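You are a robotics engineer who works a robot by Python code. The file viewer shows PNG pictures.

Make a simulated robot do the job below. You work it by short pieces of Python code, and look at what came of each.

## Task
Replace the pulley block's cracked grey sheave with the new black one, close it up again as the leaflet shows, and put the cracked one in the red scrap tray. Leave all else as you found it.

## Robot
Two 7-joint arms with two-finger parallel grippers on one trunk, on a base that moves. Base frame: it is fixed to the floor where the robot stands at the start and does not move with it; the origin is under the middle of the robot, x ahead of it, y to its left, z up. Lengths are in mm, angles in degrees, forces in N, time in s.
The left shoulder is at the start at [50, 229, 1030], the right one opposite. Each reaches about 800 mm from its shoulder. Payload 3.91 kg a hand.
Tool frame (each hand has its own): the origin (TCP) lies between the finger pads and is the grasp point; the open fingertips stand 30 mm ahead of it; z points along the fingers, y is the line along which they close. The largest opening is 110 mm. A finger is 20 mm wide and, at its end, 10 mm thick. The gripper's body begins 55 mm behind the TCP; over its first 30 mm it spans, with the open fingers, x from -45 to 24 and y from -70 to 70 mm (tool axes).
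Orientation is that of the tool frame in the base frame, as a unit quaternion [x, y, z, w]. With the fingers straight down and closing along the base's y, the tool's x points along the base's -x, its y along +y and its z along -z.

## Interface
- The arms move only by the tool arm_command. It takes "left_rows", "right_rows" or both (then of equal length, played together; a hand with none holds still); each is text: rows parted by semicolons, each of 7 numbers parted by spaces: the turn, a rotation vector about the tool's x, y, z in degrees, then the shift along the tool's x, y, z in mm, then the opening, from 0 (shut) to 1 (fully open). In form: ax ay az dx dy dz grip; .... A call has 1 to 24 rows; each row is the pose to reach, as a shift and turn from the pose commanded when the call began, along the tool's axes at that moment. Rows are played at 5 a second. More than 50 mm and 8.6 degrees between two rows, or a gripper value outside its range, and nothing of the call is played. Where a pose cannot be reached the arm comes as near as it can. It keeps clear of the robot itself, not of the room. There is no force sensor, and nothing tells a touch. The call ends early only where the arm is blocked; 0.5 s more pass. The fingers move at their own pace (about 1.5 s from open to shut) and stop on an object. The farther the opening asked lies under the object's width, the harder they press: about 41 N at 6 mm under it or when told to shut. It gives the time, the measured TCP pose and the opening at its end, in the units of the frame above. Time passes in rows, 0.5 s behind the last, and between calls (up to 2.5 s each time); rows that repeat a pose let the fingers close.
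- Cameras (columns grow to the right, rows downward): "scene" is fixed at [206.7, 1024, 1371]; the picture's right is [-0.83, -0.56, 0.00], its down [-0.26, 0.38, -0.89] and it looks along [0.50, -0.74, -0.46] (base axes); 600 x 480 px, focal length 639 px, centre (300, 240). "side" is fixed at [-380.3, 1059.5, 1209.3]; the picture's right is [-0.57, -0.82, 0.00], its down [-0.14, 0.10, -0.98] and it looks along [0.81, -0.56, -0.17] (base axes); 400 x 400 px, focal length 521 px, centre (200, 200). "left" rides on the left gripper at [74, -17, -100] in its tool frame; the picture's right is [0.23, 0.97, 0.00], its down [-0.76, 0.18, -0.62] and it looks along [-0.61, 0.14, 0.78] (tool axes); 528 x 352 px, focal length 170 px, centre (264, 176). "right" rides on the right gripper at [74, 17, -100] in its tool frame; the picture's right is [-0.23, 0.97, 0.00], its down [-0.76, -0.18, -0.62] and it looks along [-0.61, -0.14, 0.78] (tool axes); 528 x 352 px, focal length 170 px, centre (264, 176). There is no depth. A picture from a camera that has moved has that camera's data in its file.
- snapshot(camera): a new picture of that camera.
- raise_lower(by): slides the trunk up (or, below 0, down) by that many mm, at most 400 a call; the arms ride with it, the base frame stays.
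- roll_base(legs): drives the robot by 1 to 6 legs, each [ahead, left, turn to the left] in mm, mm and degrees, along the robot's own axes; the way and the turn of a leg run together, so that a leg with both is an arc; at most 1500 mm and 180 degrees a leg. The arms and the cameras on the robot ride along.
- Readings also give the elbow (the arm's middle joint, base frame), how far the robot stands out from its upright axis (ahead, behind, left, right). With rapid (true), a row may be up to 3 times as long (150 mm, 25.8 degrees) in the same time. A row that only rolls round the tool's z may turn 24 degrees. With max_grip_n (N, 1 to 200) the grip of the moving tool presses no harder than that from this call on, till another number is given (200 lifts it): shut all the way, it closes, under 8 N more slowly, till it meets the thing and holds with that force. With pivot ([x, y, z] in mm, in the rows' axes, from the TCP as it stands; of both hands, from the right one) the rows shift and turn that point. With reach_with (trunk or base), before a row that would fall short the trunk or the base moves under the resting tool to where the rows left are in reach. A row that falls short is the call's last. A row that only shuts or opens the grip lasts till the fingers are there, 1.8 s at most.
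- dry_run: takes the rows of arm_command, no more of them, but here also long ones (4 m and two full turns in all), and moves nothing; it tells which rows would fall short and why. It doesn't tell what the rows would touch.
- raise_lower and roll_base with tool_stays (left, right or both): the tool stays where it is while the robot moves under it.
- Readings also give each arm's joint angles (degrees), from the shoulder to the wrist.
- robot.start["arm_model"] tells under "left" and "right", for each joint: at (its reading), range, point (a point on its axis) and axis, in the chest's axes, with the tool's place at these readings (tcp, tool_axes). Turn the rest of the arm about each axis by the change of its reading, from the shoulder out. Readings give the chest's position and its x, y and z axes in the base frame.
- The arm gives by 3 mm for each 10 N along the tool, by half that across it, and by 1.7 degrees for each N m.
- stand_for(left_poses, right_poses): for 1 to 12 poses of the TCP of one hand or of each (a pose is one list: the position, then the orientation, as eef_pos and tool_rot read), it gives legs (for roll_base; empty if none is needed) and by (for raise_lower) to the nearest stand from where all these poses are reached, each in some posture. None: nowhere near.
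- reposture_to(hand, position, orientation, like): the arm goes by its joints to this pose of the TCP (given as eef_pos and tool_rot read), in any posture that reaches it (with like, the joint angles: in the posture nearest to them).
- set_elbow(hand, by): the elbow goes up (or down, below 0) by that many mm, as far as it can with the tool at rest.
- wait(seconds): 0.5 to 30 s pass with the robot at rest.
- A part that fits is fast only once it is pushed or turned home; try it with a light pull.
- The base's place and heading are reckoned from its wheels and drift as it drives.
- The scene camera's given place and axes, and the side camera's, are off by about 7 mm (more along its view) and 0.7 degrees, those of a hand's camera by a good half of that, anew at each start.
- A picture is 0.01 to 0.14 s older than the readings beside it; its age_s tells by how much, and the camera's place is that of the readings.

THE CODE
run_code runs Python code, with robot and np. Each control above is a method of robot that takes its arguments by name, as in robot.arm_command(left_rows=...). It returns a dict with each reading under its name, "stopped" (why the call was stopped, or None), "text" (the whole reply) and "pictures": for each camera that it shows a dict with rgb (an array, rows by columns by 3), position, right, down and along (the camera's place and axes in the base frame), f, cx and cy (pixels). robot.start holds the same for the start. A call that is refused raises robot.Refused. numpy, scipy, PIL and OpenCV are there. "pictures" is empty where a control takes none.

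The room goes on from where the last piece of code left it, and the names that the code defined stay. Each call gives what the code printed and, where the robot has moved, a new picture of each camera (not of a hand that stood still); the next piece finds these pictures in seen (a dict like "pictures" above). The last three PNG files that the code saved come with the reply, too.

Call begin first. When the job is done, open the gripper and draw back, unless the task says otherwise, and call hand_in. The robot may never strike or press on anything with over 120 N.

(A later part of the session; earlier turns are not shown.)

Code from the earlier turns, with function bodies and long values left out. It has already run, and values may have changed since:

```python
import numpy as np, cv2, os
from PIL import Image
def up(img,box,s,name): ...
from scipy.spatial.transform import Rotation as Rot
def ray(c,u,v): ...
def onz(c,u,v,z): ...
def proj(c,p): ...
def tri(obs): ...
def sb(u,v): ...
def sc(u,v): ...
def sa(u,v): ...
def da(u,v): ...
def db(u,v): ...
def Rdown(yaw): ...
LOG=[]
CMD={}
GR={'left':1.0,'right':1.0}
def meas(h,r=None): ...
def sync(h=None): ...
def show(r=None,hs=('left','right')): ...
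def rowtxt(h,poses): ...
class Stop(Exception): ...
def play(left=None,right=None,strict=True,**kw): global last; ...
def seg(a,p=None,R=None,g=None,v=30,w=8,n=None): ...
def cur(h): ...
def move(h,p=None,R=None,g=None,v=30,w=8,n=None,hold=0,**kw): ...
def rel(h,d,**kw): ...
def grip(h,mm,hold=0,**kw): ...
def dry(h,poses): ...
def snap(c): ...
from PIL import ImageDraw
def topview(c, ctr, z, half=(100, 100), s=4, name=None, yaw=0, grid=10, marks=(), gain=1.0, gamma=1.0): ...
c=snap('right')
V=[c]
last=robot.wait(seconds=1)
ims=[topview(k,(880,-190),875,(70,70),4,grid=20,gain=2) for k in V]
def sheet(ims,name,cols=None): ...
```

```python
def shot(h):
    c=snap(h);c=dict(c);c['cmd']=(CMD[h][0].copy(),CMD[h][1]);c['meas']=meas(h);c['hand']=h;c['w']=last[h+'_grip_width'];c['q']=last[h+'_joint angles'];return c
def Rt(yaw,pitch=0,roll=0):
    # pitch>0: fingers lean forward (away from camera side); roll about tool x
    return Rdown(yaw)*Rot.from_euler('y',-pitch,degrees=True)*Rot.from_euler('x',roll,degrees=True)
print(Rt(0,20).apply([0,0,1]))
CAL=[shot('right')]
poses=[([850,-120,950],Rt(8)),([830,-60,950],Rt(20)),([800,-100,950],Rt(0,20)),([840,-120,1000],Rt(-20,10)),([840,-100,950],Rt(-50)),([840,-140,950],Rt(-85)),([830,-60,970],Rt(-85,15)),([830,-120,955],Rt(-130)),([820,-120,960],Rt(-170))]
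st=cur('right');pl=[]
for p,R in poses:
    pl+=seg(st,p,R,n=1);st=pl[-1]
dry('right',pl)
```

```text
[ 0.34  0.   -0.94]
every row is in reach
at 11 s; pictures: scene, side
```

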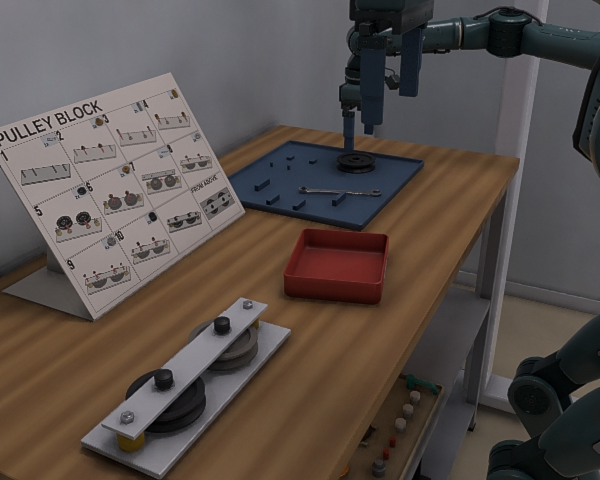

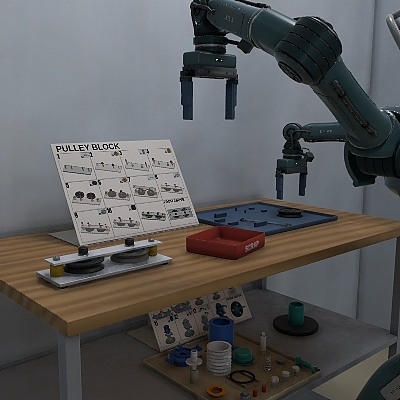

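```python
for p,R in poses:
    move('right',p,R,hold=3);show(hs=['right']);CAL.append(shot('right'))
move('right',[850,-170,960],Rt(-80))
move('right',[870,-190,960],Rt(0),hold=3);CAL.append(shot('right'));show(hs=['right'])
sheet([Image.fromarray(c['rgb']) for c in CAL],'a.png',3)
```

```text
right p [ 851.1 -121.3  949.4] err [ 1.1 -1.3 -0.6] rerr [ 0.   -0.   -0.09] w 110.2 q [95.8, 18.9, -100.0, 55.2, -80.8, 86.6, -144.1]
right p [831.2 -60.5 949.2] err [ 1.2 -0.5 -0.8] rerr [-0.02  0.11  0.15] w 110.2 q [95.8, 12.4, -100.4, 55.2, -80.1, 85.8, -149.8]
right p [ 801.1 -100.6  950.5] err [ 1.1 -0.6  0.5] rerr [ 0.32 -0.28  0.17] w 110.2 q [101.4, 29.2, -106.3, 91.4, -99.7, 72.1, -107.0]
right p [ 841.7 -120.7 1000.7] err [ 1.7 -0.7  0.7] rerr [ 0.22 -0.17  0.02] w 110.2 q [103.1, 23.2, -102.1, 69.2, -86.0, 84.8, -106.4]
right p [ 840.7 -101.9  950.9] err [ 0.7 -1.9  0.9] rerr [-0.05 -0.1   0.1 ] w 110.2 q [96.2, 17.6, -101.1, 57.4, -80.2, 85.5, -82.9]
right p [ 841.4 -140.5  950.1] err [ 1.4 -0.5  0.1] rerr [-0.07 -0.25  0.11] w 110.2 q [98.0, 23.7, -104.0, 62.4, -78.7, 83.9, -49.4]
right p [830.7 -59.6 971.7] err [0.7 0.4 1.7] rerr [ 0.29 -0.25 -0.14] w 110.2 q [99.6, 2.9, -107.8, 46.9, -81.8, 94.6, -44.9]
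right p [ 830.8 -120.7  955.4] err [ 0.8 -0.7  0.4] rerr [ 0.15 -0.31  0.16] w 110.2 q [98.8, 22.1, -104.2, 64.0, -77.9, 83.7, -1.5]
right p [ 820.8 -120.   961.2] err [0.8 0.  1.2] rerr [-0.07 -0.47  0.1 ] w 110.2 q [101.4, 23.1, -107.3, 67.8, -75.7, 82.2, 40.5]
right p [ 870.9 -189.9  961.7] err [0.9 0.1 1.7] rerr [ 0.34 -0.11  0.11] w 110.2 q [96.8, 25.7, -100.4, 53.6, -80.4, 87.5, -144.5]
at 30 s; pictures: scene, right, side, a.png
```

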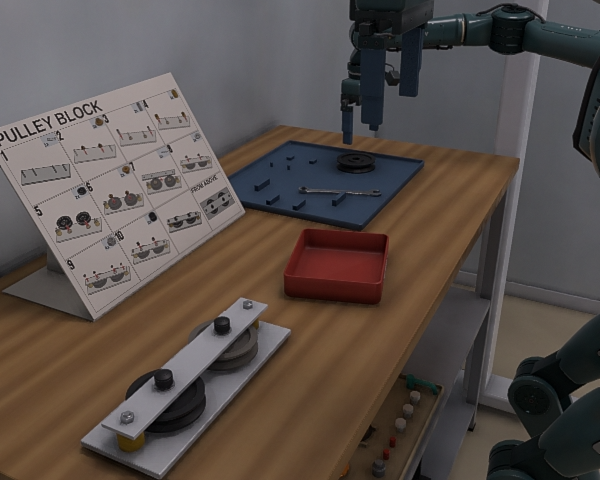

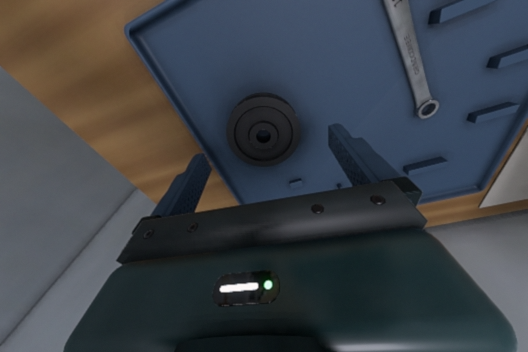

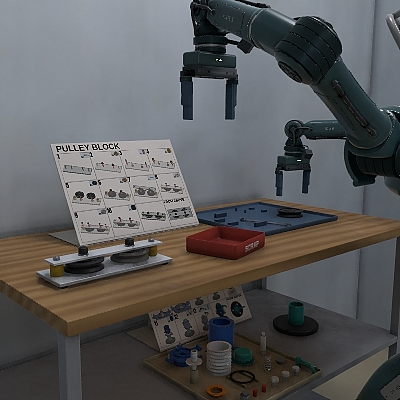

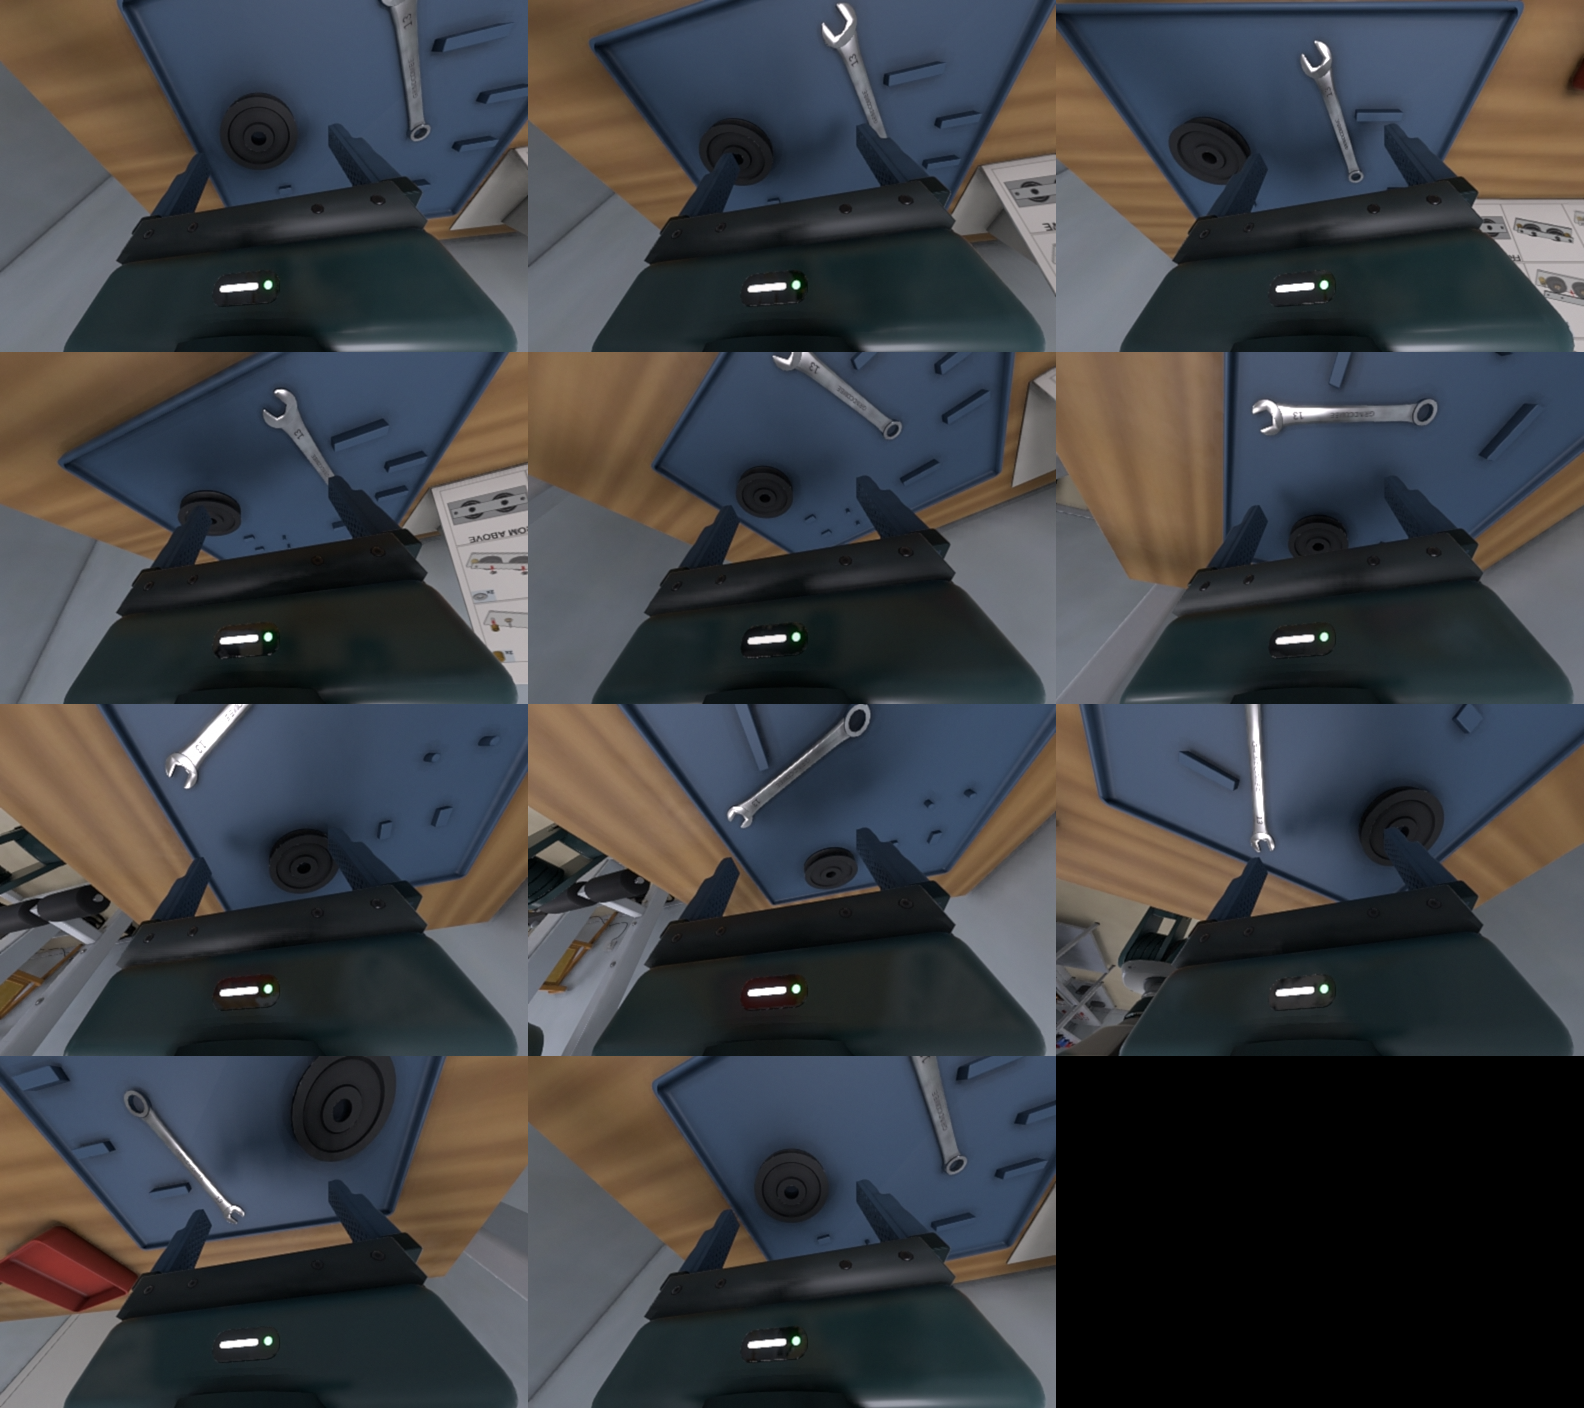

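```python
# nominal mount from the readings
def camR(c): return np.stack([c['right'],c['down'],c['along']],1)
for h,cs in (('right',CAL),):
    ts=[c['meas'][1].inv().apply(c['position']-c['meas'][0]) for c in cs]
    Rs=Rot.from_matrix([c['meas'][1].inv().as_matrix()@camR(c) for c in cs])
    print(np.mean(ts,0),np.std(ts,0),Rs.mean().as_matrix().round(4).tolist(),(Rs*Rs.mean().inv()).as_rotvec(degrees=True).std(0))
print(onz(CAL[0],421,132,858),onz(CAL[0],407,22,856))
rows=[]
for ctr,z,hf in (((884,-194),872,22),((903,-2),858,22),((795,-58),856,22)):
    rows+= [topview(c,ctr,z,(hf,hf),6,grid=0,gain=2 if z>870 else 1,marks=[ctr]) for c in CAL]+[Image.new('RGB',(10,10))]
sheet(rows,'a.png',6)
```

```text
[ 73.45  17.23 -99.42] [0.91 0.62 0.79] [[-0.2265, -0.7614, -0.6074], [0.974, -0.1767, -0.1417], [0.0006, -0.6237, 0.7817]] [0.05 0.06 0.06]
[901.5   0.4 858. ] [796.97 -57.54 856.  ]
at 30 s; pictures: a.png
```

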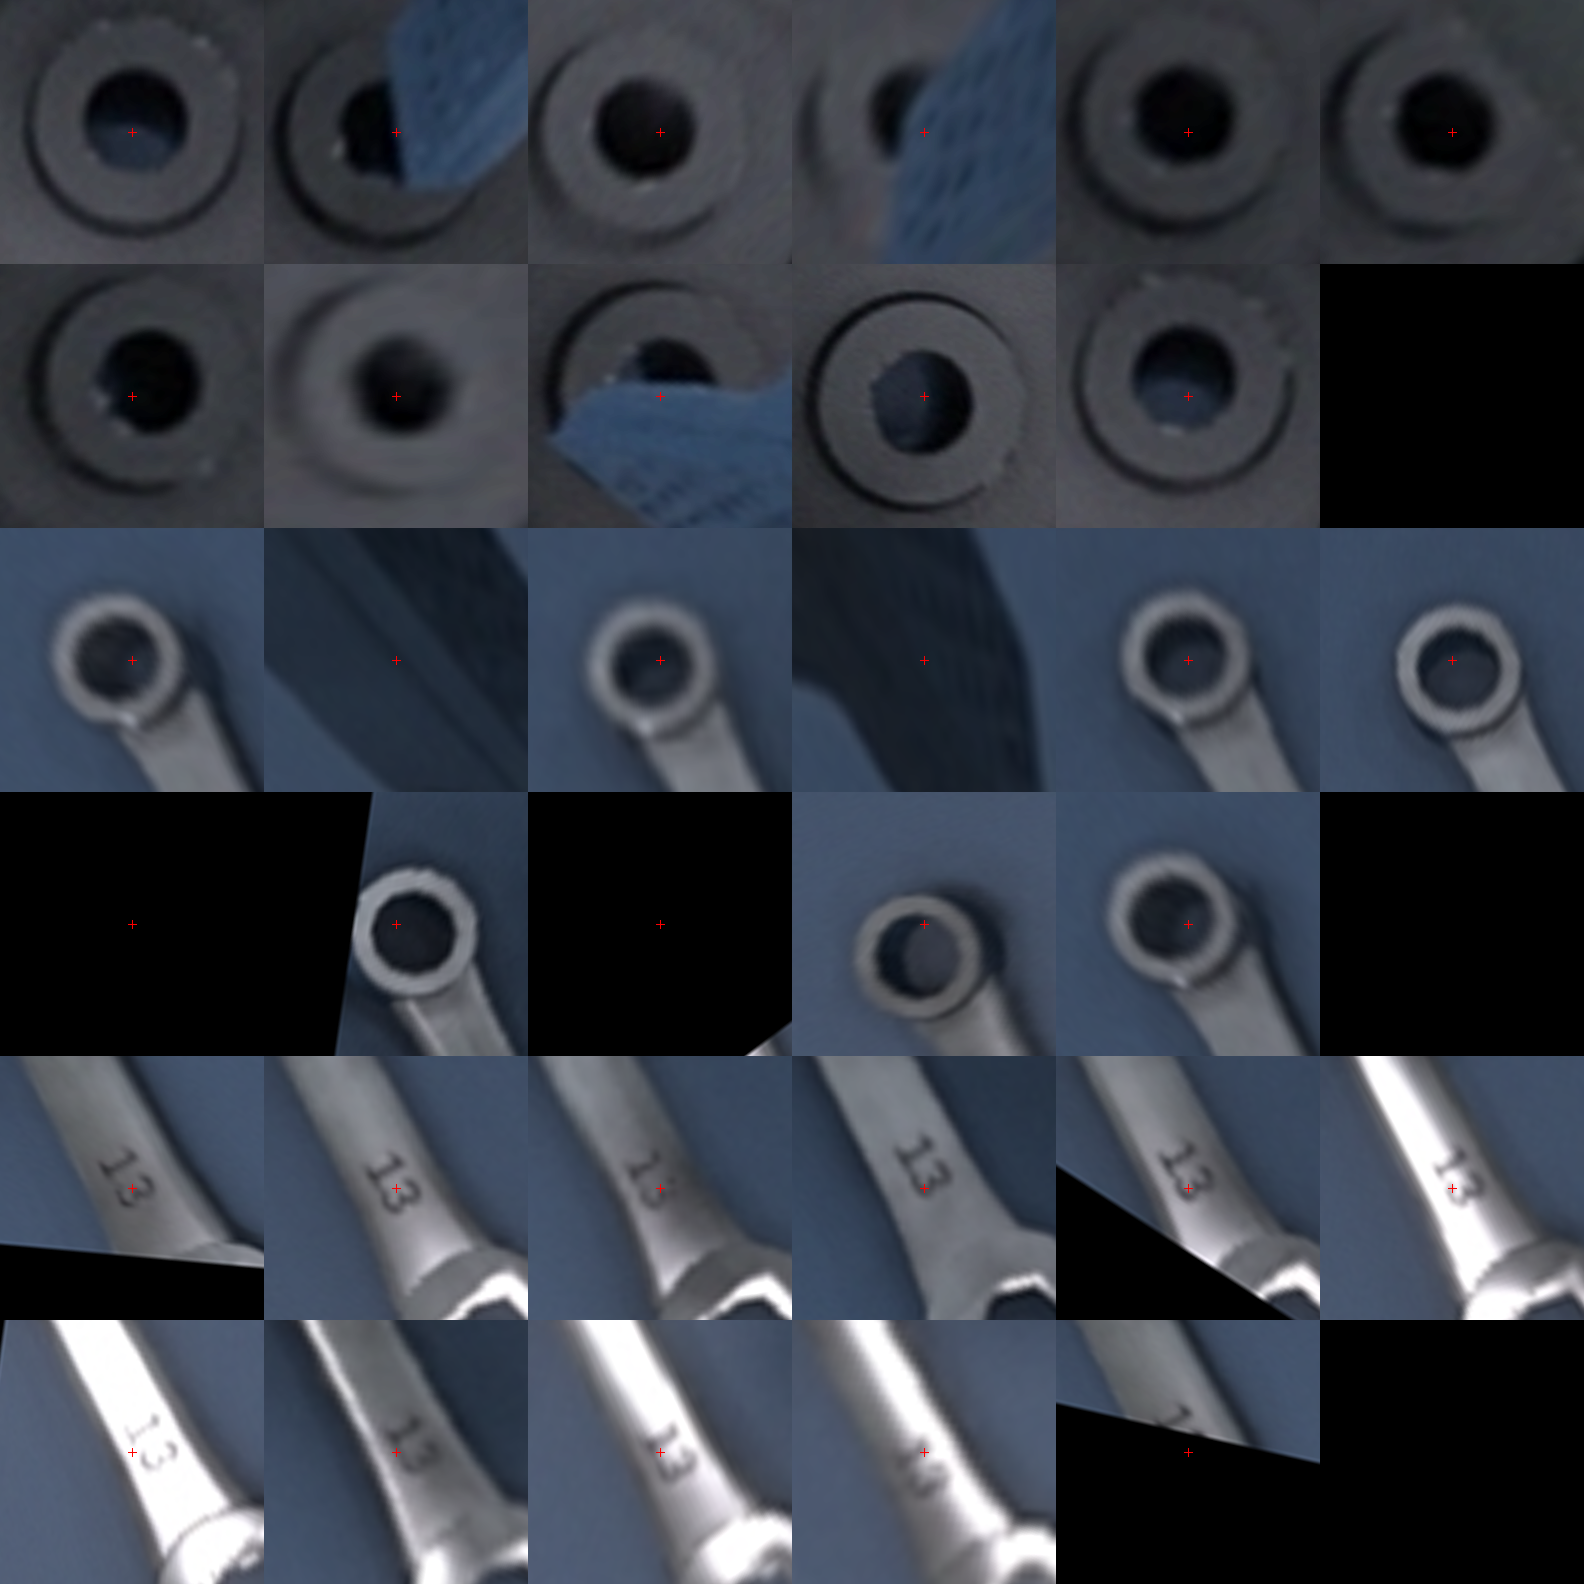

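```python
from scipy.optimize import least_squares
MNT0={'right':(np.array([74,17,-100.]),Rot.from_matrix([[-0.2265,-0.7614,-0.6074],[0.974,-0.1767,-0.1417],[0.0006,-0.6237,0.7817]])),
      'left':(np.array([74,-17,-100.]),Rot.from_matrix([[0.2265,-0.7614,-0.6074],[0.974,0.1767,0.1417],[0.0,-0.6237,0.7817]]))}
F=[((884,-194),872,{0:(136,120),2:(117,128),4:(127,116),5:(125,122),6:(150,118),7:(138,123),9:(129,138),10:(128,114)}),
((903,-2),858,{0:(117,129),2:(122,136),4:(128,126),5:(138,140),7:(151,140),9:(127,165),10:(116,125)}),
((795,-58),856,{0:(128,124),1:(130,128),2:(125,127),3:(130,110),4:(129,117),5:(139,123),6:(150,125),7:(147,127),8:(140,135),9:(127,150)})]
OBS=[]
for k,(ctr,z,d) in enumerate(F):
    for i,(u,v) in d.items():
        OBS.append((i,k,proj(CAL[i],[ctr[0]+(132-v)/6,ctr[1]+(132-u)/6,z])))
def toolpose(c,mode):
    t0,R0=MNT0[c['hand']]
    Rc=Rot.from_matrix(camR(c))*R0.inv()
    pm=(c['meas'][0]+c['position']-Rc.apply(t0))/2
    if mode=='meas': return pm,Rc
    if mode=='cmd': return c['cmd']
    if mode=='mix': return c['cmd'][0],Rc
def mkcam(c,p,R,t,Rm):
    M=(R*Rm).as_matrix();d=dict(c);d.update(position=p+R.apply(t),right=M[:,0],down=M[:,1],along=M[:,2]);return d
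for mode in ('meas','cmd','mix'):
    TP=[toolpose(c,mode) for c in CAL]
    def res(x):
        t=MNT0['right'][0]+x[:3];Rm=Rot.from_rotvec(x[3:6],degrees=True)*MNT0['right'][1]
        o=[]
        for i,k,uv in OBS:
            cc=mkcam(CAL[i],*TP[i],t,Rm);X=x[6+3*k:9+3*k]
            o+=list((proj(cc,X)-uv)*((X-cc['position'])@cc['along'])/170/.5)
        return np.r_[o,x[:3]/4,x[3:6]/.4]
    s=least_squares(res,np.r_[np.zeros(6),[884,-194,872,903,-2,858,795,-58,856]])
    print(mode,s.x,np.std(s.fun[:-6])*.5,np.sqrt(np.diag(np.linalg.inv(s.jac.T@s.jac))))
```

```text
meas [   1.63    0.78   -4.37    0.24    0.12    0.18  884.78 -194.52  873.96  900.19   -1.68  863.43  794.44  -57.5   859.87] 0.42971889104673033 [0.68 0.66 1.12 0.14 0.18 0.14 0.29 0.33 1.2  0.39 0.35 1.02 0.24 0.25 0.91]
cmd [   1.33   -0.48   -5.75   -0.19    0.22    0.43  882.92 -194.57  873.81  899.48   -1.32  863.49  793.15  -56.44  860.17] 0.5305025891166302 [0.67 0.67 1.12 0.14 0.18 0.14 0.3  0.33 1.2  0.39 0.35 1.02 0.24 0.25 0.91]
mix [   1.31   -0.26   -5.54   -0.06    0.12    0.4   883.14 -194.41  874.36  899.53   -1.44  864.04  793.46  -56.65  860.48] 0.37530355217912503 [0.68 0.67 1.12 0.14 0.18 0.14 0.3  0.33 1.2  0.39 0.35 1.02 0.24 0.25 0.91]
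at 30 s; pictures: none, as the robot has not moved
```

```python
MNT={'right':(MNT0['right'][0]+s.x[:3],Rot.from_rotvec(s.x[3:6],degrees=True)*MNT0['right'][1]),'left':MNT0['left']}
def fix(c,mode='mix'): return mkcam(c,*toolpose(c,mode),*MNT[c['hand']])
def toolcam(c): return mkcam(c,np.zeros(3),Rot.identity(),*MNT[c['hand']])
def zoom(c,box,s,pts=(),lines=(),gain=1,gamma=1,name=None,rgb=None):
    x0,y0,x1,y1=box
    img=c['rgb'] if rgb is None else rgb
    a=(255*np.clip(img[y0:y1,x0:x1]/255.*gain,0,1)**gamma).astype(np.uint8)
    I=Image.fromarray(a).resize((int((x1-x0)*s),int((y1-y0)*s)),Image.BICUBIC);d=ImageDraw.Draw(I)
    for p in pts:
        u,v=(proj(c,p)-[x0,y0])*s;d.line([(u-4,v),(u+4,v)],fill=(255,0,0));d.line([(u,v-4),(u,v+4)],fill=(255,0,0))
    for l in lines:
        d.line([tuple((proj(c,p)-[x0,y0])*s) for p in l],fill=(0,255,0))
    if name: I.save(name)
    return I
def fingerlines(w):
    L=[]
    for sg in (-1,1):
        y=sg*w/2;y2=sg*(w/2+10)
        L+=[[(10,y,-20),(10,y,30),(-10,y,30),(-10,y,-20)],[(10,y,30),(10,y2,30),(10,y2,10)]]
    return L
c=toolcam(CAL[9]);c2=toolcam(CAL[2])
sheet([zoom(c,(150,140,230,220),8,lines=fingerlines(110.2),gain=2),zoom(c,(310,110,390,190),8,lines=fingerlines(110.2),gain=2),
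zoom(c,(150,140,230,220),8,gain=2),zoom(c,(310,110,390,190),8,gain=2)],'a.png',2)
```

```text
at 30 s; pictures: a.png
```

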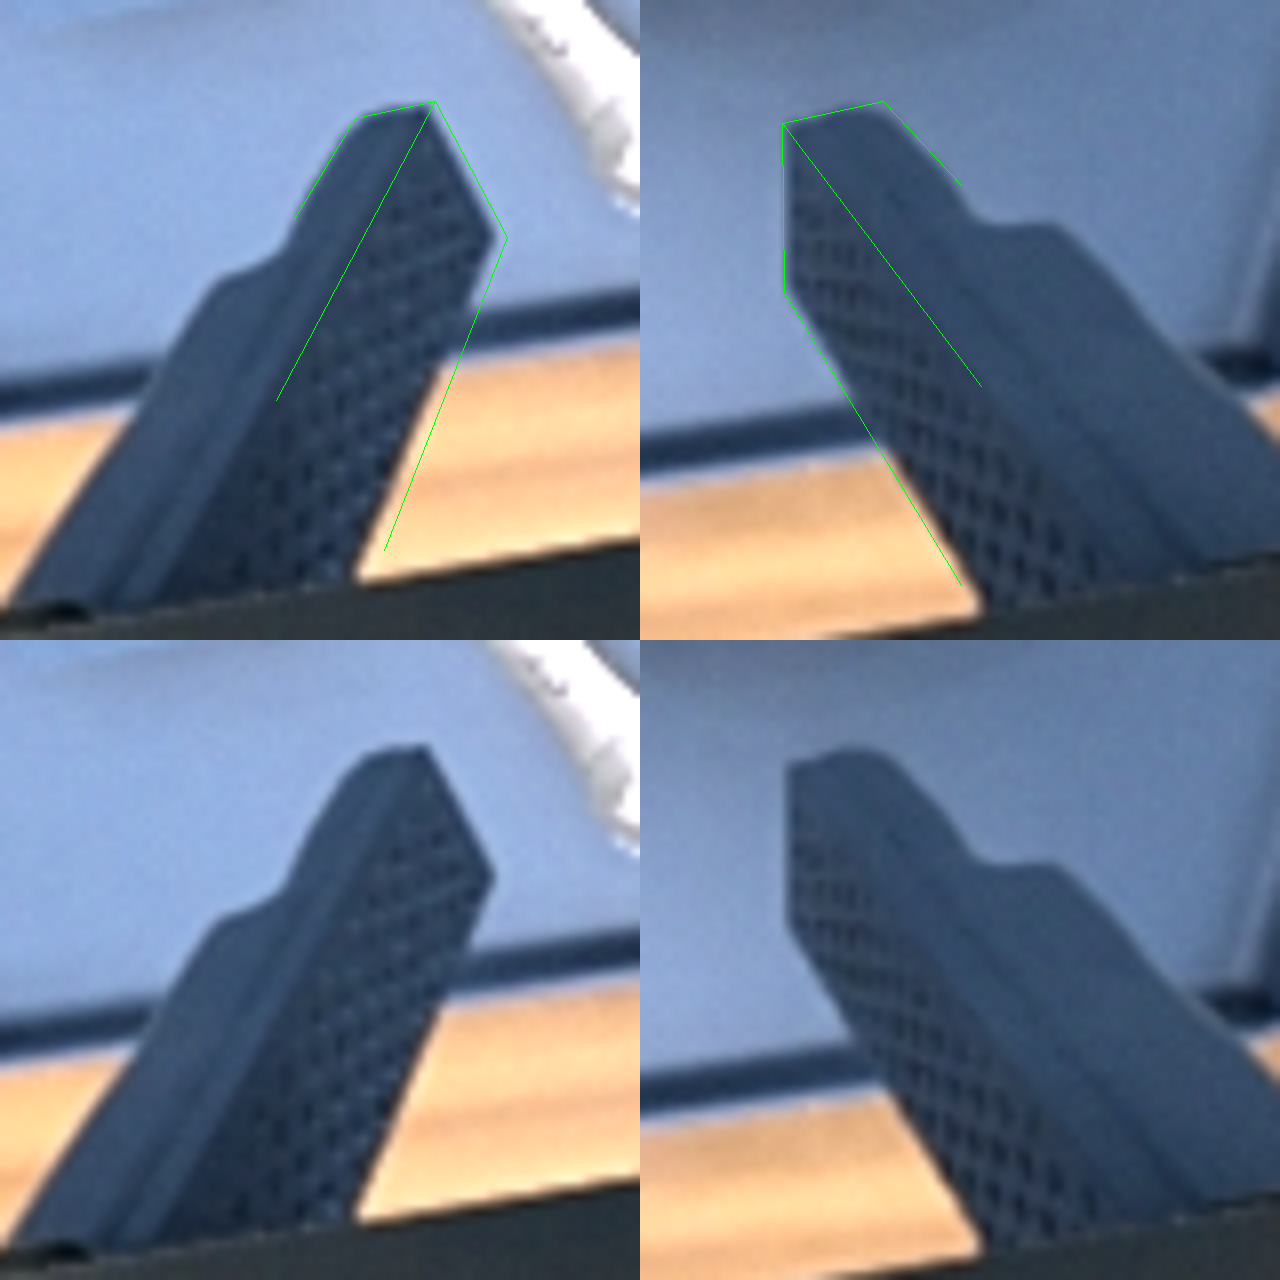

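```python
FING={'right':[((10,-55.1,30),(203.5,153.1)),((-10,-55.1,30),(212.0,169.75)),((10,55.1,30),(328.4,125.6)),((-10,55.1,30),(328.5,146.0))]}
TP=[toolpose(c,'mix') for c in CAL]
def res(x):
    t=MNT0['right'][0]+x[:3];Rm=Rot.from_rotvec(x[3:6],degrees=True)*MNT0['right'][1]
    o=[]
    for i,k,uv in OBS:
        cc=mkcam(CAL[i],*TP[i],t,Rm);X=x[6+3*k:9+3*k]
        o+=list((proj(cc,X)-uv)*((X-cc['position'])@cc['along'])/170/.5)
    cc=mkcam(CAL[0],np.zeros(3),Rot.identity(),t,Rm)
    for X,uv in FING['right']: o+=list((proj(cc,X)-uv)/.3)
    return np.r_[o,x[:3]/4,x[3:6]/.4]
s=least_squares(res,s.x);print(s.x,np.std(s.fun[:-14])*.5,s.fun[-14:-6]*.3)
MNT['right']=(MNT0['right'][0]+s.x[:3],Rot.from_rotvec(s.x[3:6],degrees=True)*MNT0['right'][1])
SH=s.x[6:9].copy()
move('right',[SH[0],SH[1],940],Rt(0))
move('right',[SH[0],SH[1],SH[2]+15],Rt(0),v=10,hold=2);show(hs=['right'])
c=fix(shot('right'));zoom(c,(160,60,380,220),5,pts=[SH],gain=2,name='a.png')
```

```text
[  -0.09   -0.25   -4.57   -0.06    0.44    0.37  883.18 -194.15  873.33  899.41   -1.76  863.14  793.69  -56.88  860.04] 0.40835699383410856 [ 0.15 -0.36  0.76  0.3  -0.14 -0.2  -0.1   0.72]
right p [ 883.1 -193.6  888.3] err [-0.08  0.55 -0.03] rerr [ 0.   -0.34  0.  ] w 110.2 q [89.4, 22.5, -101.4, 46.4, -82.6, 81.1, -148.3]
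at 32 s; pictures: scene, right, side, a.png
```

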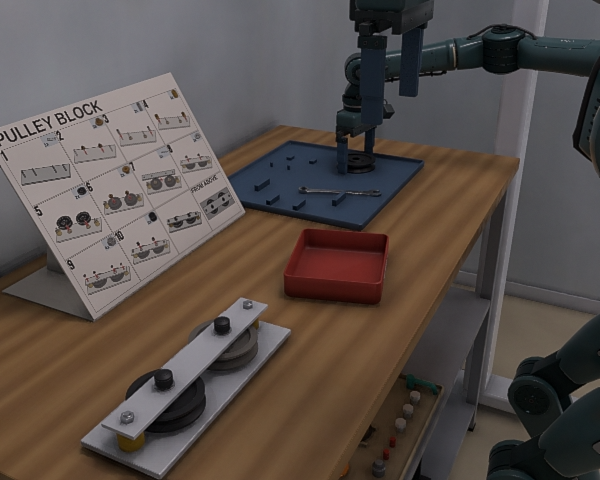

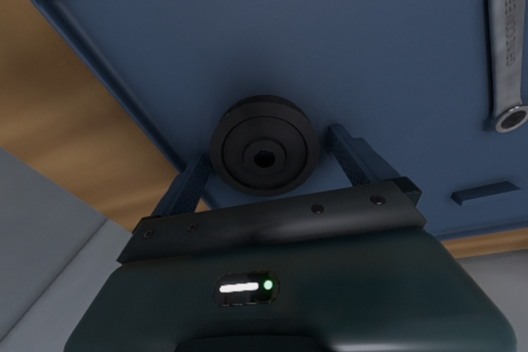

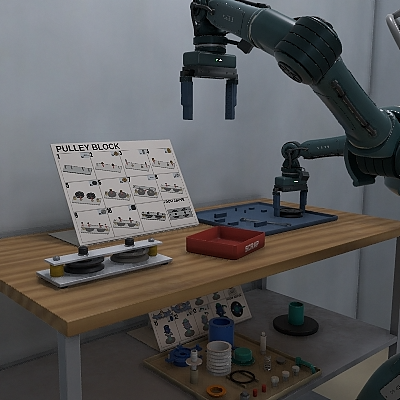

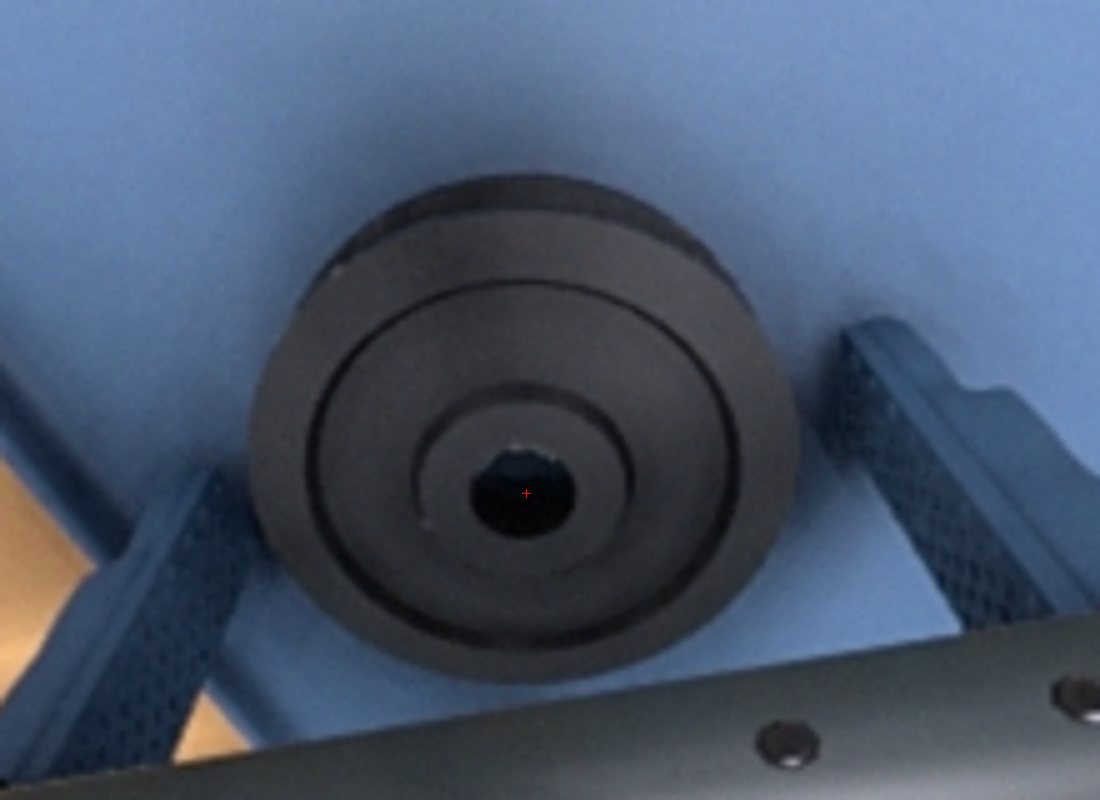

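```python
# thickness estimate from near edge of lower flange
o,d=ray(c,160+527/5,60+173/5)
for z in (850,853,856,859):
    p=o+d*(z-o[2])/d[2];print(z,np.hypot(*(p-SH)[:2]))
for uv in ((527,208),(250,440),(800,430),(527,686)): print(np.hypot(*(onz(c,160+uv[0]/5,60+uv[1]/5,SH[2])-SH)[:2]))
rel('right',[0,0,-2],hold=1);show(hs=['right'])
grip('right',75,hold=3);show(hs=['right'])
rel('right',[0,0,15],v=5);rel('right',[0,0,80],v=20,hold=1);show(hs=['right'])
```

```text
850 43.727101835807055
853 44.41289352774063
856 45.09869281073696
859 45.78449934367959
44.76120073693923
44.9082501887711
44.41755640476199
45.12845852478717
right p [ 884.7 -194.7  887.7] err [ 1.52 -0.55  1.37] rerr [ 0.   -0.34  0.  ] w 110.2 q [89.2, 22.5, -101.4, 46.3, -82.6, 80.9, -148.3]
right p [ 884.6 -194.6  887.5] err [ 1.42 -0.45  1.17] rerr [ 0.   -0.34  0.  ] w 89.0 q [89.2, 22.5, -101.4, 46.3, -82.6, 80.9, -148.3]
right p [ 882.5 -194.9  982.3] err [-0.68 -0.75  0.97] rerr [ 0.   -0.34  0.  ] w 89.0 q [97.8, 23.0, -99.0, 47.1, -80.9, 90.4, -148.0]
at 36 s; pictures: scene, right, side
```

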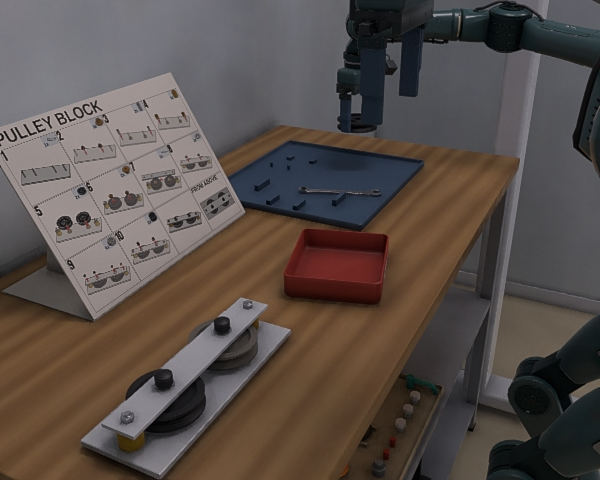

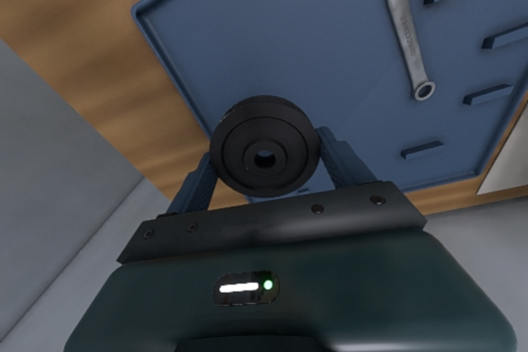

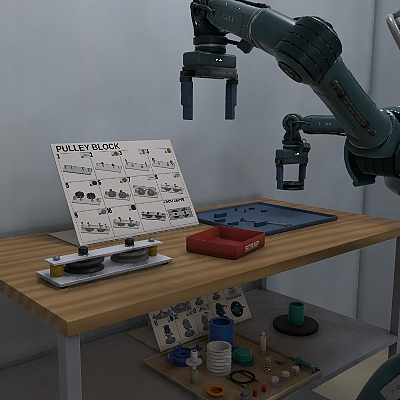

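```python
def rb(x,y,z):
    X,Y,H=last['robot x, y, heading'];a=np.radians(H)
    return np.array([X+x*np.cos(a)-y*np.sin(a),Y+x*np.sin(a)+y*np.cos(a),z])
rel('right',[0,0,60])
play(right=seg(cur('right'),rb(420,-170,1060),Rt(8)),left=seg(cur('left'),rb(370,260,1070),Rt(8)));show()
last=robot.set_elbow(hand='left',by=-200);print(last['text'])
```

```text
left p [ 560.   252.5 1069.8] err [-0.53 -2.21 -0.2 ] rerr [0.21 0.24 0.02] w 109.9 q [-20.9, 134.3, 30.1, 118.3, 127.7, -73.7, 42.1]
right p [ 672.  -166.3 1060.5] err [ 0.65 -2.54  0.5 ] rerr [-0.11 -0.12 -0.2 ] w 89.0 q [111.6, 44.1, -94.5, 107.8, -72.3, 95.3, -115.4]
t: 41.1
left_eef_pos: [561.5, 254.3, 1069.9]
left_tool_rot: [-0.07, 0.998, 0.001, -0.001]
left_grip_width: 109.9
left_joint angles: [-65.8, 117.3, 87.1, 118.3, 108.8, -101.2, 56.7]
left_elbow: [354.1, 459.3, 1195.4]
left hand out of reach, approached as far as the arm can: row 1
right_eef_pos: [672.5, -166.2, 1060.3]
right_tool_rot: [-0.068, 0.998, -0.001, 0.001]
right_grip_width: 89.0
right_joint angles: [111.5, 44.1, -94.6, 107.8, -72.4, 95.3, -115.5]
right_elbow: [561.2, -444.1, 1216.3]
trunk travel left (down, up): [-353.0, 150.0]
robot x, y, heading: [231.4, -55.4, 8.2]
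stands out: [465.0, 295.0, 558.0, 492.0]
chest position: [231.1, -57.4, 1131.4]
chest axes: [[0.9892, 0.1463, -0.0002], [-0.1463, 0.9892, 0.0], [0.0002, 0.0001, 1.0]]
at 41 s; pictures: scene, right, left, side
```

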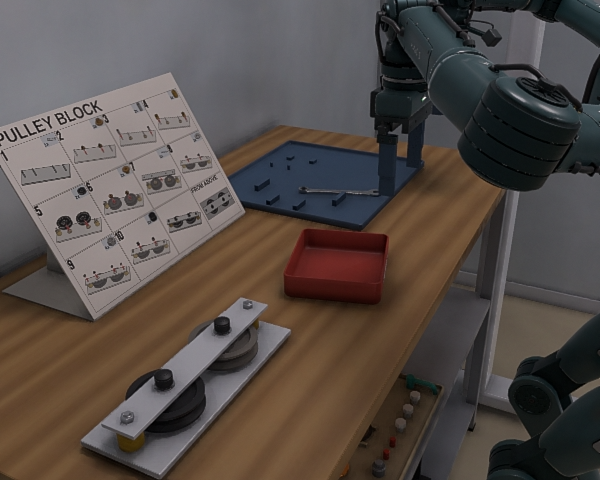

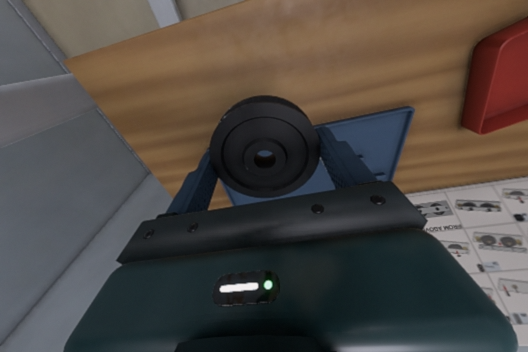

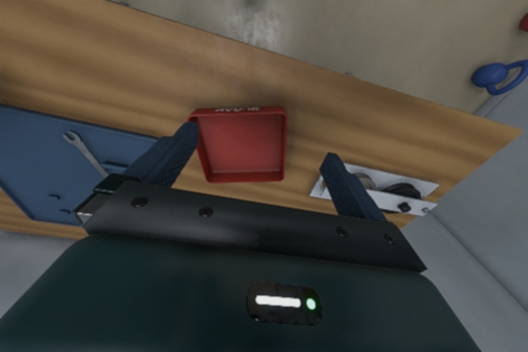

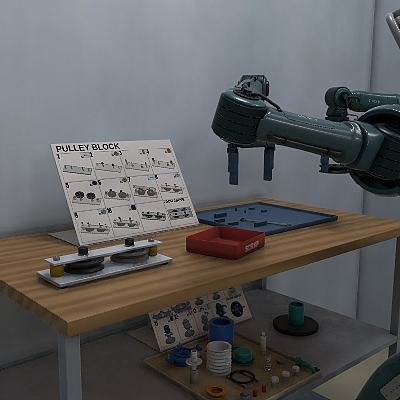

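```python
AM=robot.start['arm_model']
def fk_chest(h,q,joints=False):
    m=AM[h];R=Rot.identity();t=np.zeros(3);pts=[]
    for i in range(7):
        a=np.array(m['axis'][i]);a=a/np.linalg.norm(a);p=np.array(m['point'][i])
        pts.append(R.apply(p)+t)
        Ri=Rot.from_rotvec(a*(q[i]-m['at'][i]),degrees=True)
        t=t+R.apply(p-Ri.apply(p));R=R*Ri
    out=R.apply(m['tcp'])+t,R*Rot.from_matrix(np.array(m['tool_axes']).T)
    return (*out,pts) if joints else out
def chest(r=None):
    r=r or last
    return np.array(r['chest position']),Rot.from_matrix(np.array(r['chest axes']).T)
def fk(h,q,ch=None):
    cp,cR=ch or chest();p,R,pts=fk_chest(h,q,True)
    return cp+cR.apply(p),cR*R,[cp+cR.apply(x) for x in pts]
def ik(h,p,R,q0,ch=None,wq=.002):
    lo,hi=np.array(AM[h]['range']).T
    def f(q):
        pp,RR,_=fk(h,q,ch);return np.r_[pp-p,3*(RR*R.inv()).as_rotvec(degrees=True),wq*(q-q0)]
    s=least_squares(f,np.clip(q0,lo+3,hi-3),bounds=(lo+2,hi-2));return s.x,np.linalg.norm(s.fun[:6]),fk(h,s.x,ch)[2][3]
for h in ('left','right'): print(fk(h,last[h+'_joint angles'])[0],last[h+'_eef_pos'])
last=robot.roll_base(legs=[[0,620,0]]);print(last['text']);sync()
```

```text
[ 560.04  253.97 1069.45] [561.5, 254.3, 1069.9]
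[ 671.21 -165.89 1059.76] [672.5, -166.2, 1060.3]
t: 47.1
left_eef_pos: [468.7, 850.7, 1070.3]
left_tool_rot: [-0.069, 0.998, 0.001, -0.002]
left_grip_width: 109.9
left_joint angles: [-65.7, 117.4, 86.9, 118.2, 108.8, -101.1, 56.6]
left_elbow: [260.0, 1060.8, 1196.3]
right_eef_pos: [579.3, 431.4, 1059.4]
right_tool_rot: [-0.072, 0.997, -0.001, 0.002]
right_grip_width: 89.0
right_joint angles: [111.4, 44.2, -94.5, 107.9, -72.4, 95.2, -115.9]
right_elbow: [468.3, 152.5, 1217.1]
trunk travel left (down, up): [-352.0, 151.0]
robot x, y, heading: [135.6, 543.1, 8.6]
stands out: [465.0, 295.0, 557.0, 492.0]
chest position: [139.6, 540.3, 1130.5]
chest axes: [[0.9893, 0.1458, -0.0001], [-0.1458, 0.9893, 0.0003], [0.0001, -0.0003, 1.0]]
at 47 s; pictures: scene, right, left, side
```

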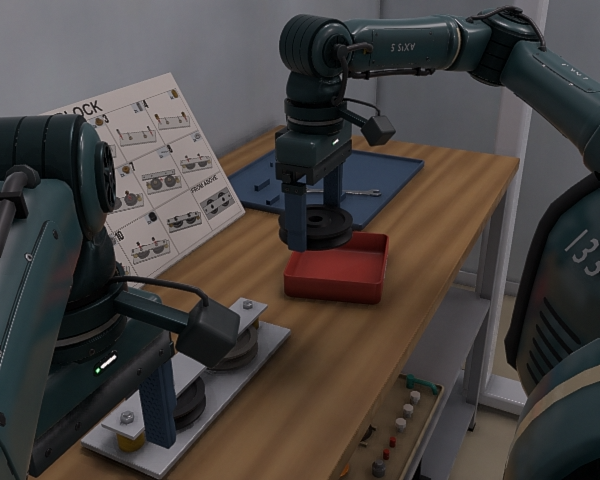

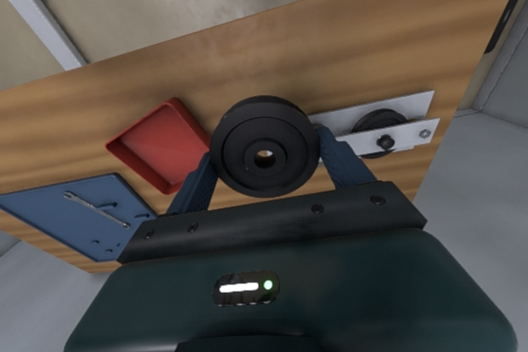

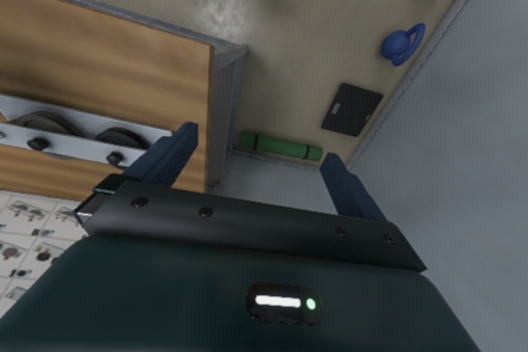

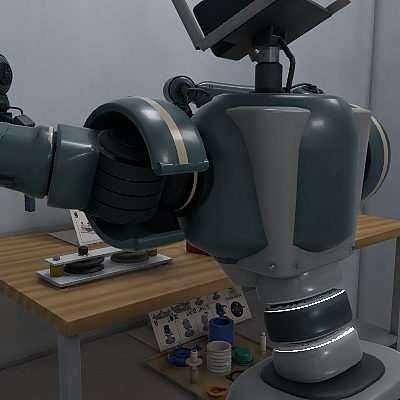

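```python
last=robot.roll_base(legs=[[22,40,0]]);print(last['text']);sync()
YW=8.0
def W(n,t,z):
    a=np.radians(YW);return np.array([n*np.cos(a)-t*np.sin(a),n*np.sin(a)+t*np.cos(a),z],float)
def NT(p):
    a=np.radians(YW);return np.array([p[0]*np.cos(a)+p[1]*np.sin(a),-p[0]*np.sin(a)+p[1]*np.cos(a),p[2] if len(p)>2 else 0])
print(NT(chest()[0]))
for q0 in ([100,30,95,70,75,90,130],[60,30,40,90,30,90,60],[30,20,0,100,0,90,0],[60,30,40,90,-150,-90,-60],[100,30,95,70,-100,-90,-50]):
    for p,R in ((W(726,500,935),Rt(8+90)),(W(726,500,935),Rt(8-90)),(W(650,780,1000),Rt(8))):
        q,e,el=ik('left',p,R,np.array(q0,float));print(q.round(0),round(e,2),NT(el).round(0))
    print()
```

```text
t: 48.3
left_eef_pos: [484.7, 894.5, 1069.5]
left_tool_rot: [-0.069, 0.998, 0.001, -0.002]
left_grip_width: 109.9
left_joint angles: [-65.7, 117.4, 86.9, 118.2, 108.8, -101.1, 56.6]
left_elbow: [279.7, 1100.3, 1195.2]
right_eef_pos: [595.7, 474.4, 1060.6]
right_tool_rot: [-0.072, 0.997, -0.001, 0.002]
right_grip_width: 89.0
right_joint angles: [111.4, 44.2, -94.5, 107.9, -72.4, 95.2, -115.9]
right_elbow: [485.5, 198.9, 1216.0]
trunk travel left (down, up): [-352.0, 151.0]
robot x, y, heading: [152.8, 581.8, 8.4]
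stands out: [464.0, 295.0, 557.0, 493.0]
chest position: [155.0, 582.4, 1132.0]
chest axes: [[0.9893, 0.1458, 0.0002], [-0.1458, 0.9893, 0.0004], [-0.0001, -0.0004, 1.0]]
[ 234.55  555.16 1132.  ]
[106. -21. 145.  81. 101.  86. 170.] 269.1 [ 570.  686. 1198.]
[ 89. -21. 145.   4.  54. 102. 110.] 105.93 [ 577.  686. 1110.]
[138. -21. 145. 105.  53.  69. 129.] 60.08 [ 491.  685. 1341.]

[ 84.   0. -83.  69. -98.  94. -23.] 0.0 [ 592.  768. 1105.]
[ 34. -21. -33.  91. 162. 113. 119.] 84.23 [457. 665. 904.]
[ 23. -21.   2. 128. 142. 113. 154.] 112.64 [413. 675. 872.]

[  82.   -0.  -79.   69. -102.   97.  -23.] 0.0 [ 590.  766. 1092.]
[ 34. -21. -33.  91. 162. 113. 119.] 84.23 [457. 665. 904.]
[  72.   49.  -56.  113.  -94.  113. -121.] 0.0 [ 491. 1007. 1074.]

[  66.   -7.  -54.   69.   51. -113.  149.] 0.0 [ 568.  733. 1019.]
[  28.  -21.   -5.  106.  -19. -113.  170.] 347.96 [438. 673. 887.]
[  23.  -21.    2.  128.  -38. -113.  -26.] 112.62 [413. 675. 872.]

[  89.  -21.  145.    4. -126. -102.  110.] 105.92 [ 577.  686. 1110.]
[  89.  -21.  145.    4. -126. -102.  -70.] 105.94 [ 577.  686. 1110.]
[ 138.  -21.  145.  105. -127.  -69.  -51.] 60.08 [ 491.  685. 1341.]
at 48 s; pictures: scene, right, left, side
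```

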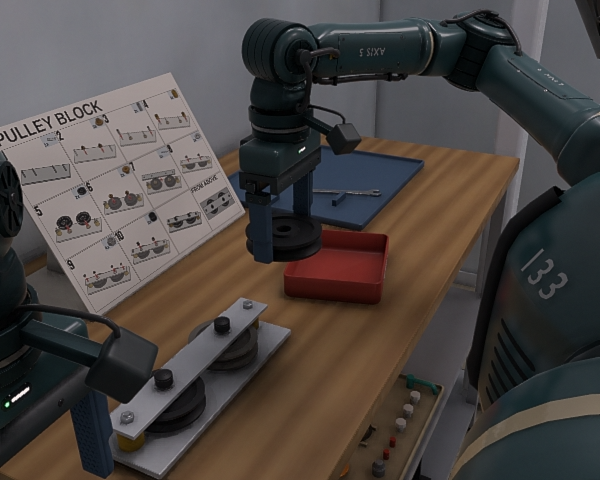

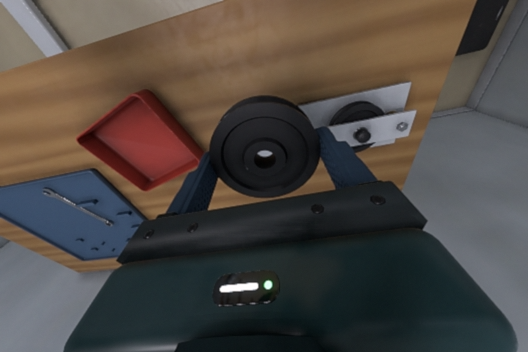

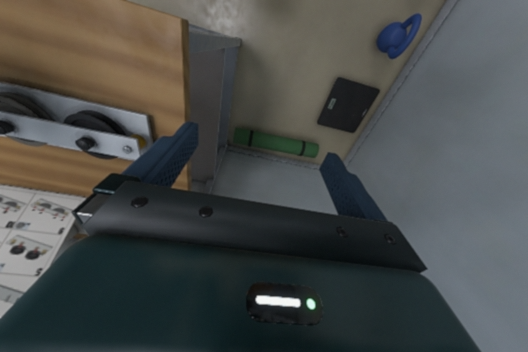

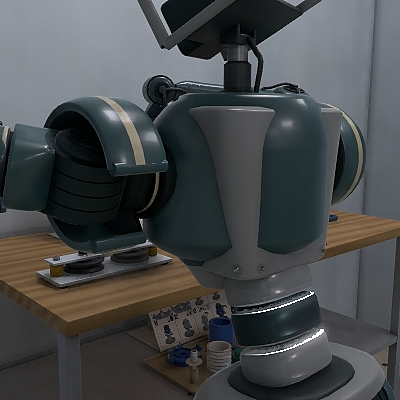

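```python
p=W(620,820,1070);R=Rt(8)
q,e,el=ik('left',p,R,np.array([105,45,-90,105,-75,95,-115.]));print(q,e,NT(el))
try:
    last=robot.reposture_to(hand='left',position=[float(x) for x in p],orientation=[float(x) for x in R.as_quat()],like=[float(x) for x in q]);print(last['text'])
    CMD['left']=(p,R)
except robot.Refused as ex: print('refused',ex)
show()
```

```text
[ 109.08   61.34  -87.99  114.85  -73.48  102.95 -124.83] 2.8196292380660213e-05 [ 438.07 1047.95 1187.24]
t: 54.8
left_eef_pos: [500.0, 898.8, 1069.3]
left_tool_rot: [-0.07, 0.998, -0.002, 0.001]
left_grip_width: 109.9
left_joint angles: [110.5, 61.5, -89.7, 115.2, -73.1, 102.1, -124.6]
left_elbow: [286.4, 1100.0, 1192.1]
right_eef_pos: [595.6, 475.5, 1060.0]
right_tool_rot: [-0.072, 0.997, -0.001, 0.002]
right_grip_width: 89.0
right_joint angles: [110.9, 44.2, -94.1, 108.0, -72.7, 95.4, -115.8]
right_elbow: [486.2, 195.0, 1218.0]
trunk travel left (down, up): [-352.0, 151.0]
robot x, y, heading: [152.8, 581.9, 8.4]
stands out: [464.0, 295.0, 554.0, 492.0]
chest position: [156.3, 583.5, 1133.1]
chest axes: [[0.9893, 0.1459, -0.0001], [-0.1459, 0.9893, 0.0], [0.0001, 0.0, 1.0]]
left p [ 500.   898.8 1069.3] err [ 0.16  0.49 -0.7 ] rerr [-0.22 -0.13  0.02] w 109.9 q [110.5, 61.5, -89.7, 115.2, -73.1, 102.1, -124.6]
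right p [ 595.6  475.5 1060. ] err [-0.1  1.1 -0.6] rerr [0. 0. 0.] w 89.0 q [110.9, 44.2, -94.1, 108.0, -72.7, 95.4, -115.8]
at 55 s; pictures: scene, left, side
```

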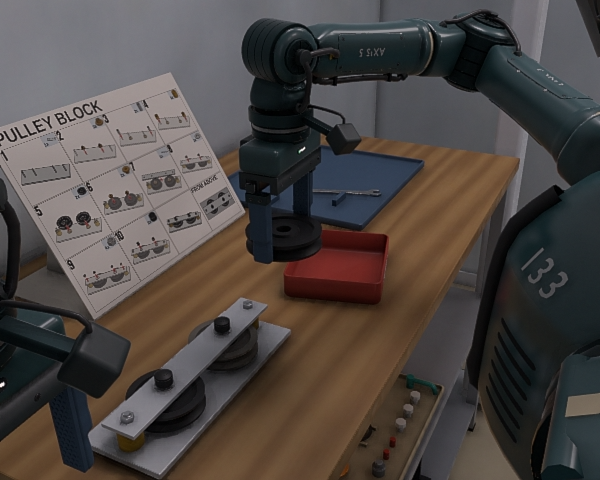

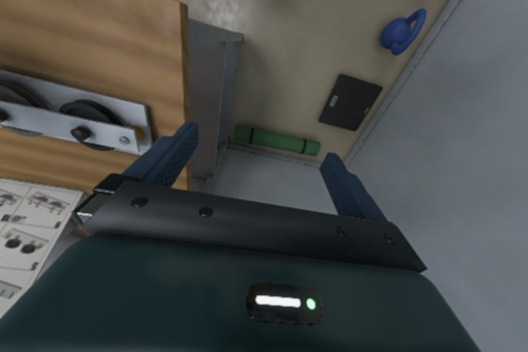

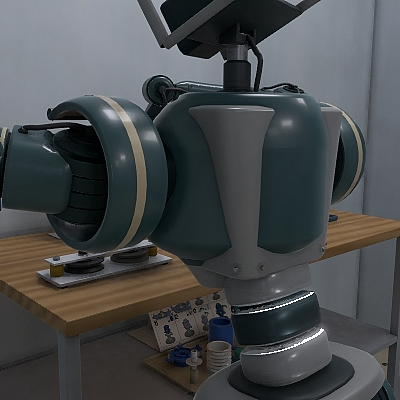

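```python
def tv(c,n,t,z,half=(100,100),s=4,name=None,grid=10,marks=(),gain=1.0,gamma=1.0,raw=False):
    if np.isscalar(half): half=(half,half)
    H=int(2*half[0]*s);Wd=int(2*half[1]*s)
    jj,ii=np.meshgrid(np.arange(Wd),np.arange(H))
    a=n+(H/2-ii-.5)/s;b=t+(Wd/2-jj-.5)/s
    cy,sy=np.cos(np.radians(YW)),np.sin(np.radians(YW))
    Pw=np.stack([cy*a-sy*b,sy*a+cy*b,np.full(a.shape,float(z))],-1)
    uv=proj(c,Pw);uv[((Pw-c['position'])@c['along'])<=0]=-100
    im=cv2.remap(c['rgb'],(uv[...,0]-.5).astype(np.float32),(uv[...,1]-.5).astype(np.float32),cv2.INTER_CUBIC)
    if raw: return im
    im=(255*np.clip(im/255.*gain,0,1)**gamma).astype(np.uint8)
    I=Image.fromarray(im);d=ImageDraw.Draw(I)
    if grid:
        for x in np.arange(np.ceil((n-half[0])/grid)*grid,n+half[0],grid):
            i=H/2-(x-n)*s;d.line([(0,i),(8,i)],fill=(255,255,0));d.text((10,i-5),'%d'%x,fill=(255,255,0))
        for y in np.arange(np.ceil((t-half[1])/grid)*grid,t+half[1],grid):
            j=Wd/2-(y-t)*s;d.line([(j,0),(j,8)],fill=(255,255,0));d.text((j-8,10),'%d'%y,fill=(255,255,0))
    for m in marks:
        i=H/2-(m[0]-n)*s;j=Wd/2-(m[1]-t)*s
        d.line([(j-4,i),(j+4,i)],fill=(255,0,0));d.line([(j,i-4),(j,i+4)],fill=(255,0,0))
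        for r in m[2:]: d.ellipse([j-r*s,i-r*s,j+r*s,i+r*s],outline=(0,255,0))
    if name: I.save(name)
    return I
move('right',W(760,400,1060),Rt(8),hold=2);show(hs=['right'])
c=fix(shot('right'));tv(c,740,400,850,(230,350),2,'a.png',grid=20)
```

```text
right p [ 697.6  502.1 1059. ] err [ 0.67  0.22 -1.  ] rerr [-0.1  -0.24  0.26] w 89.0 q [107.8, 31.0, -95.8, 80.2, -75.8, 95.9, -130.6]
at 56 s; pictures: scene, right, side, a.png
```

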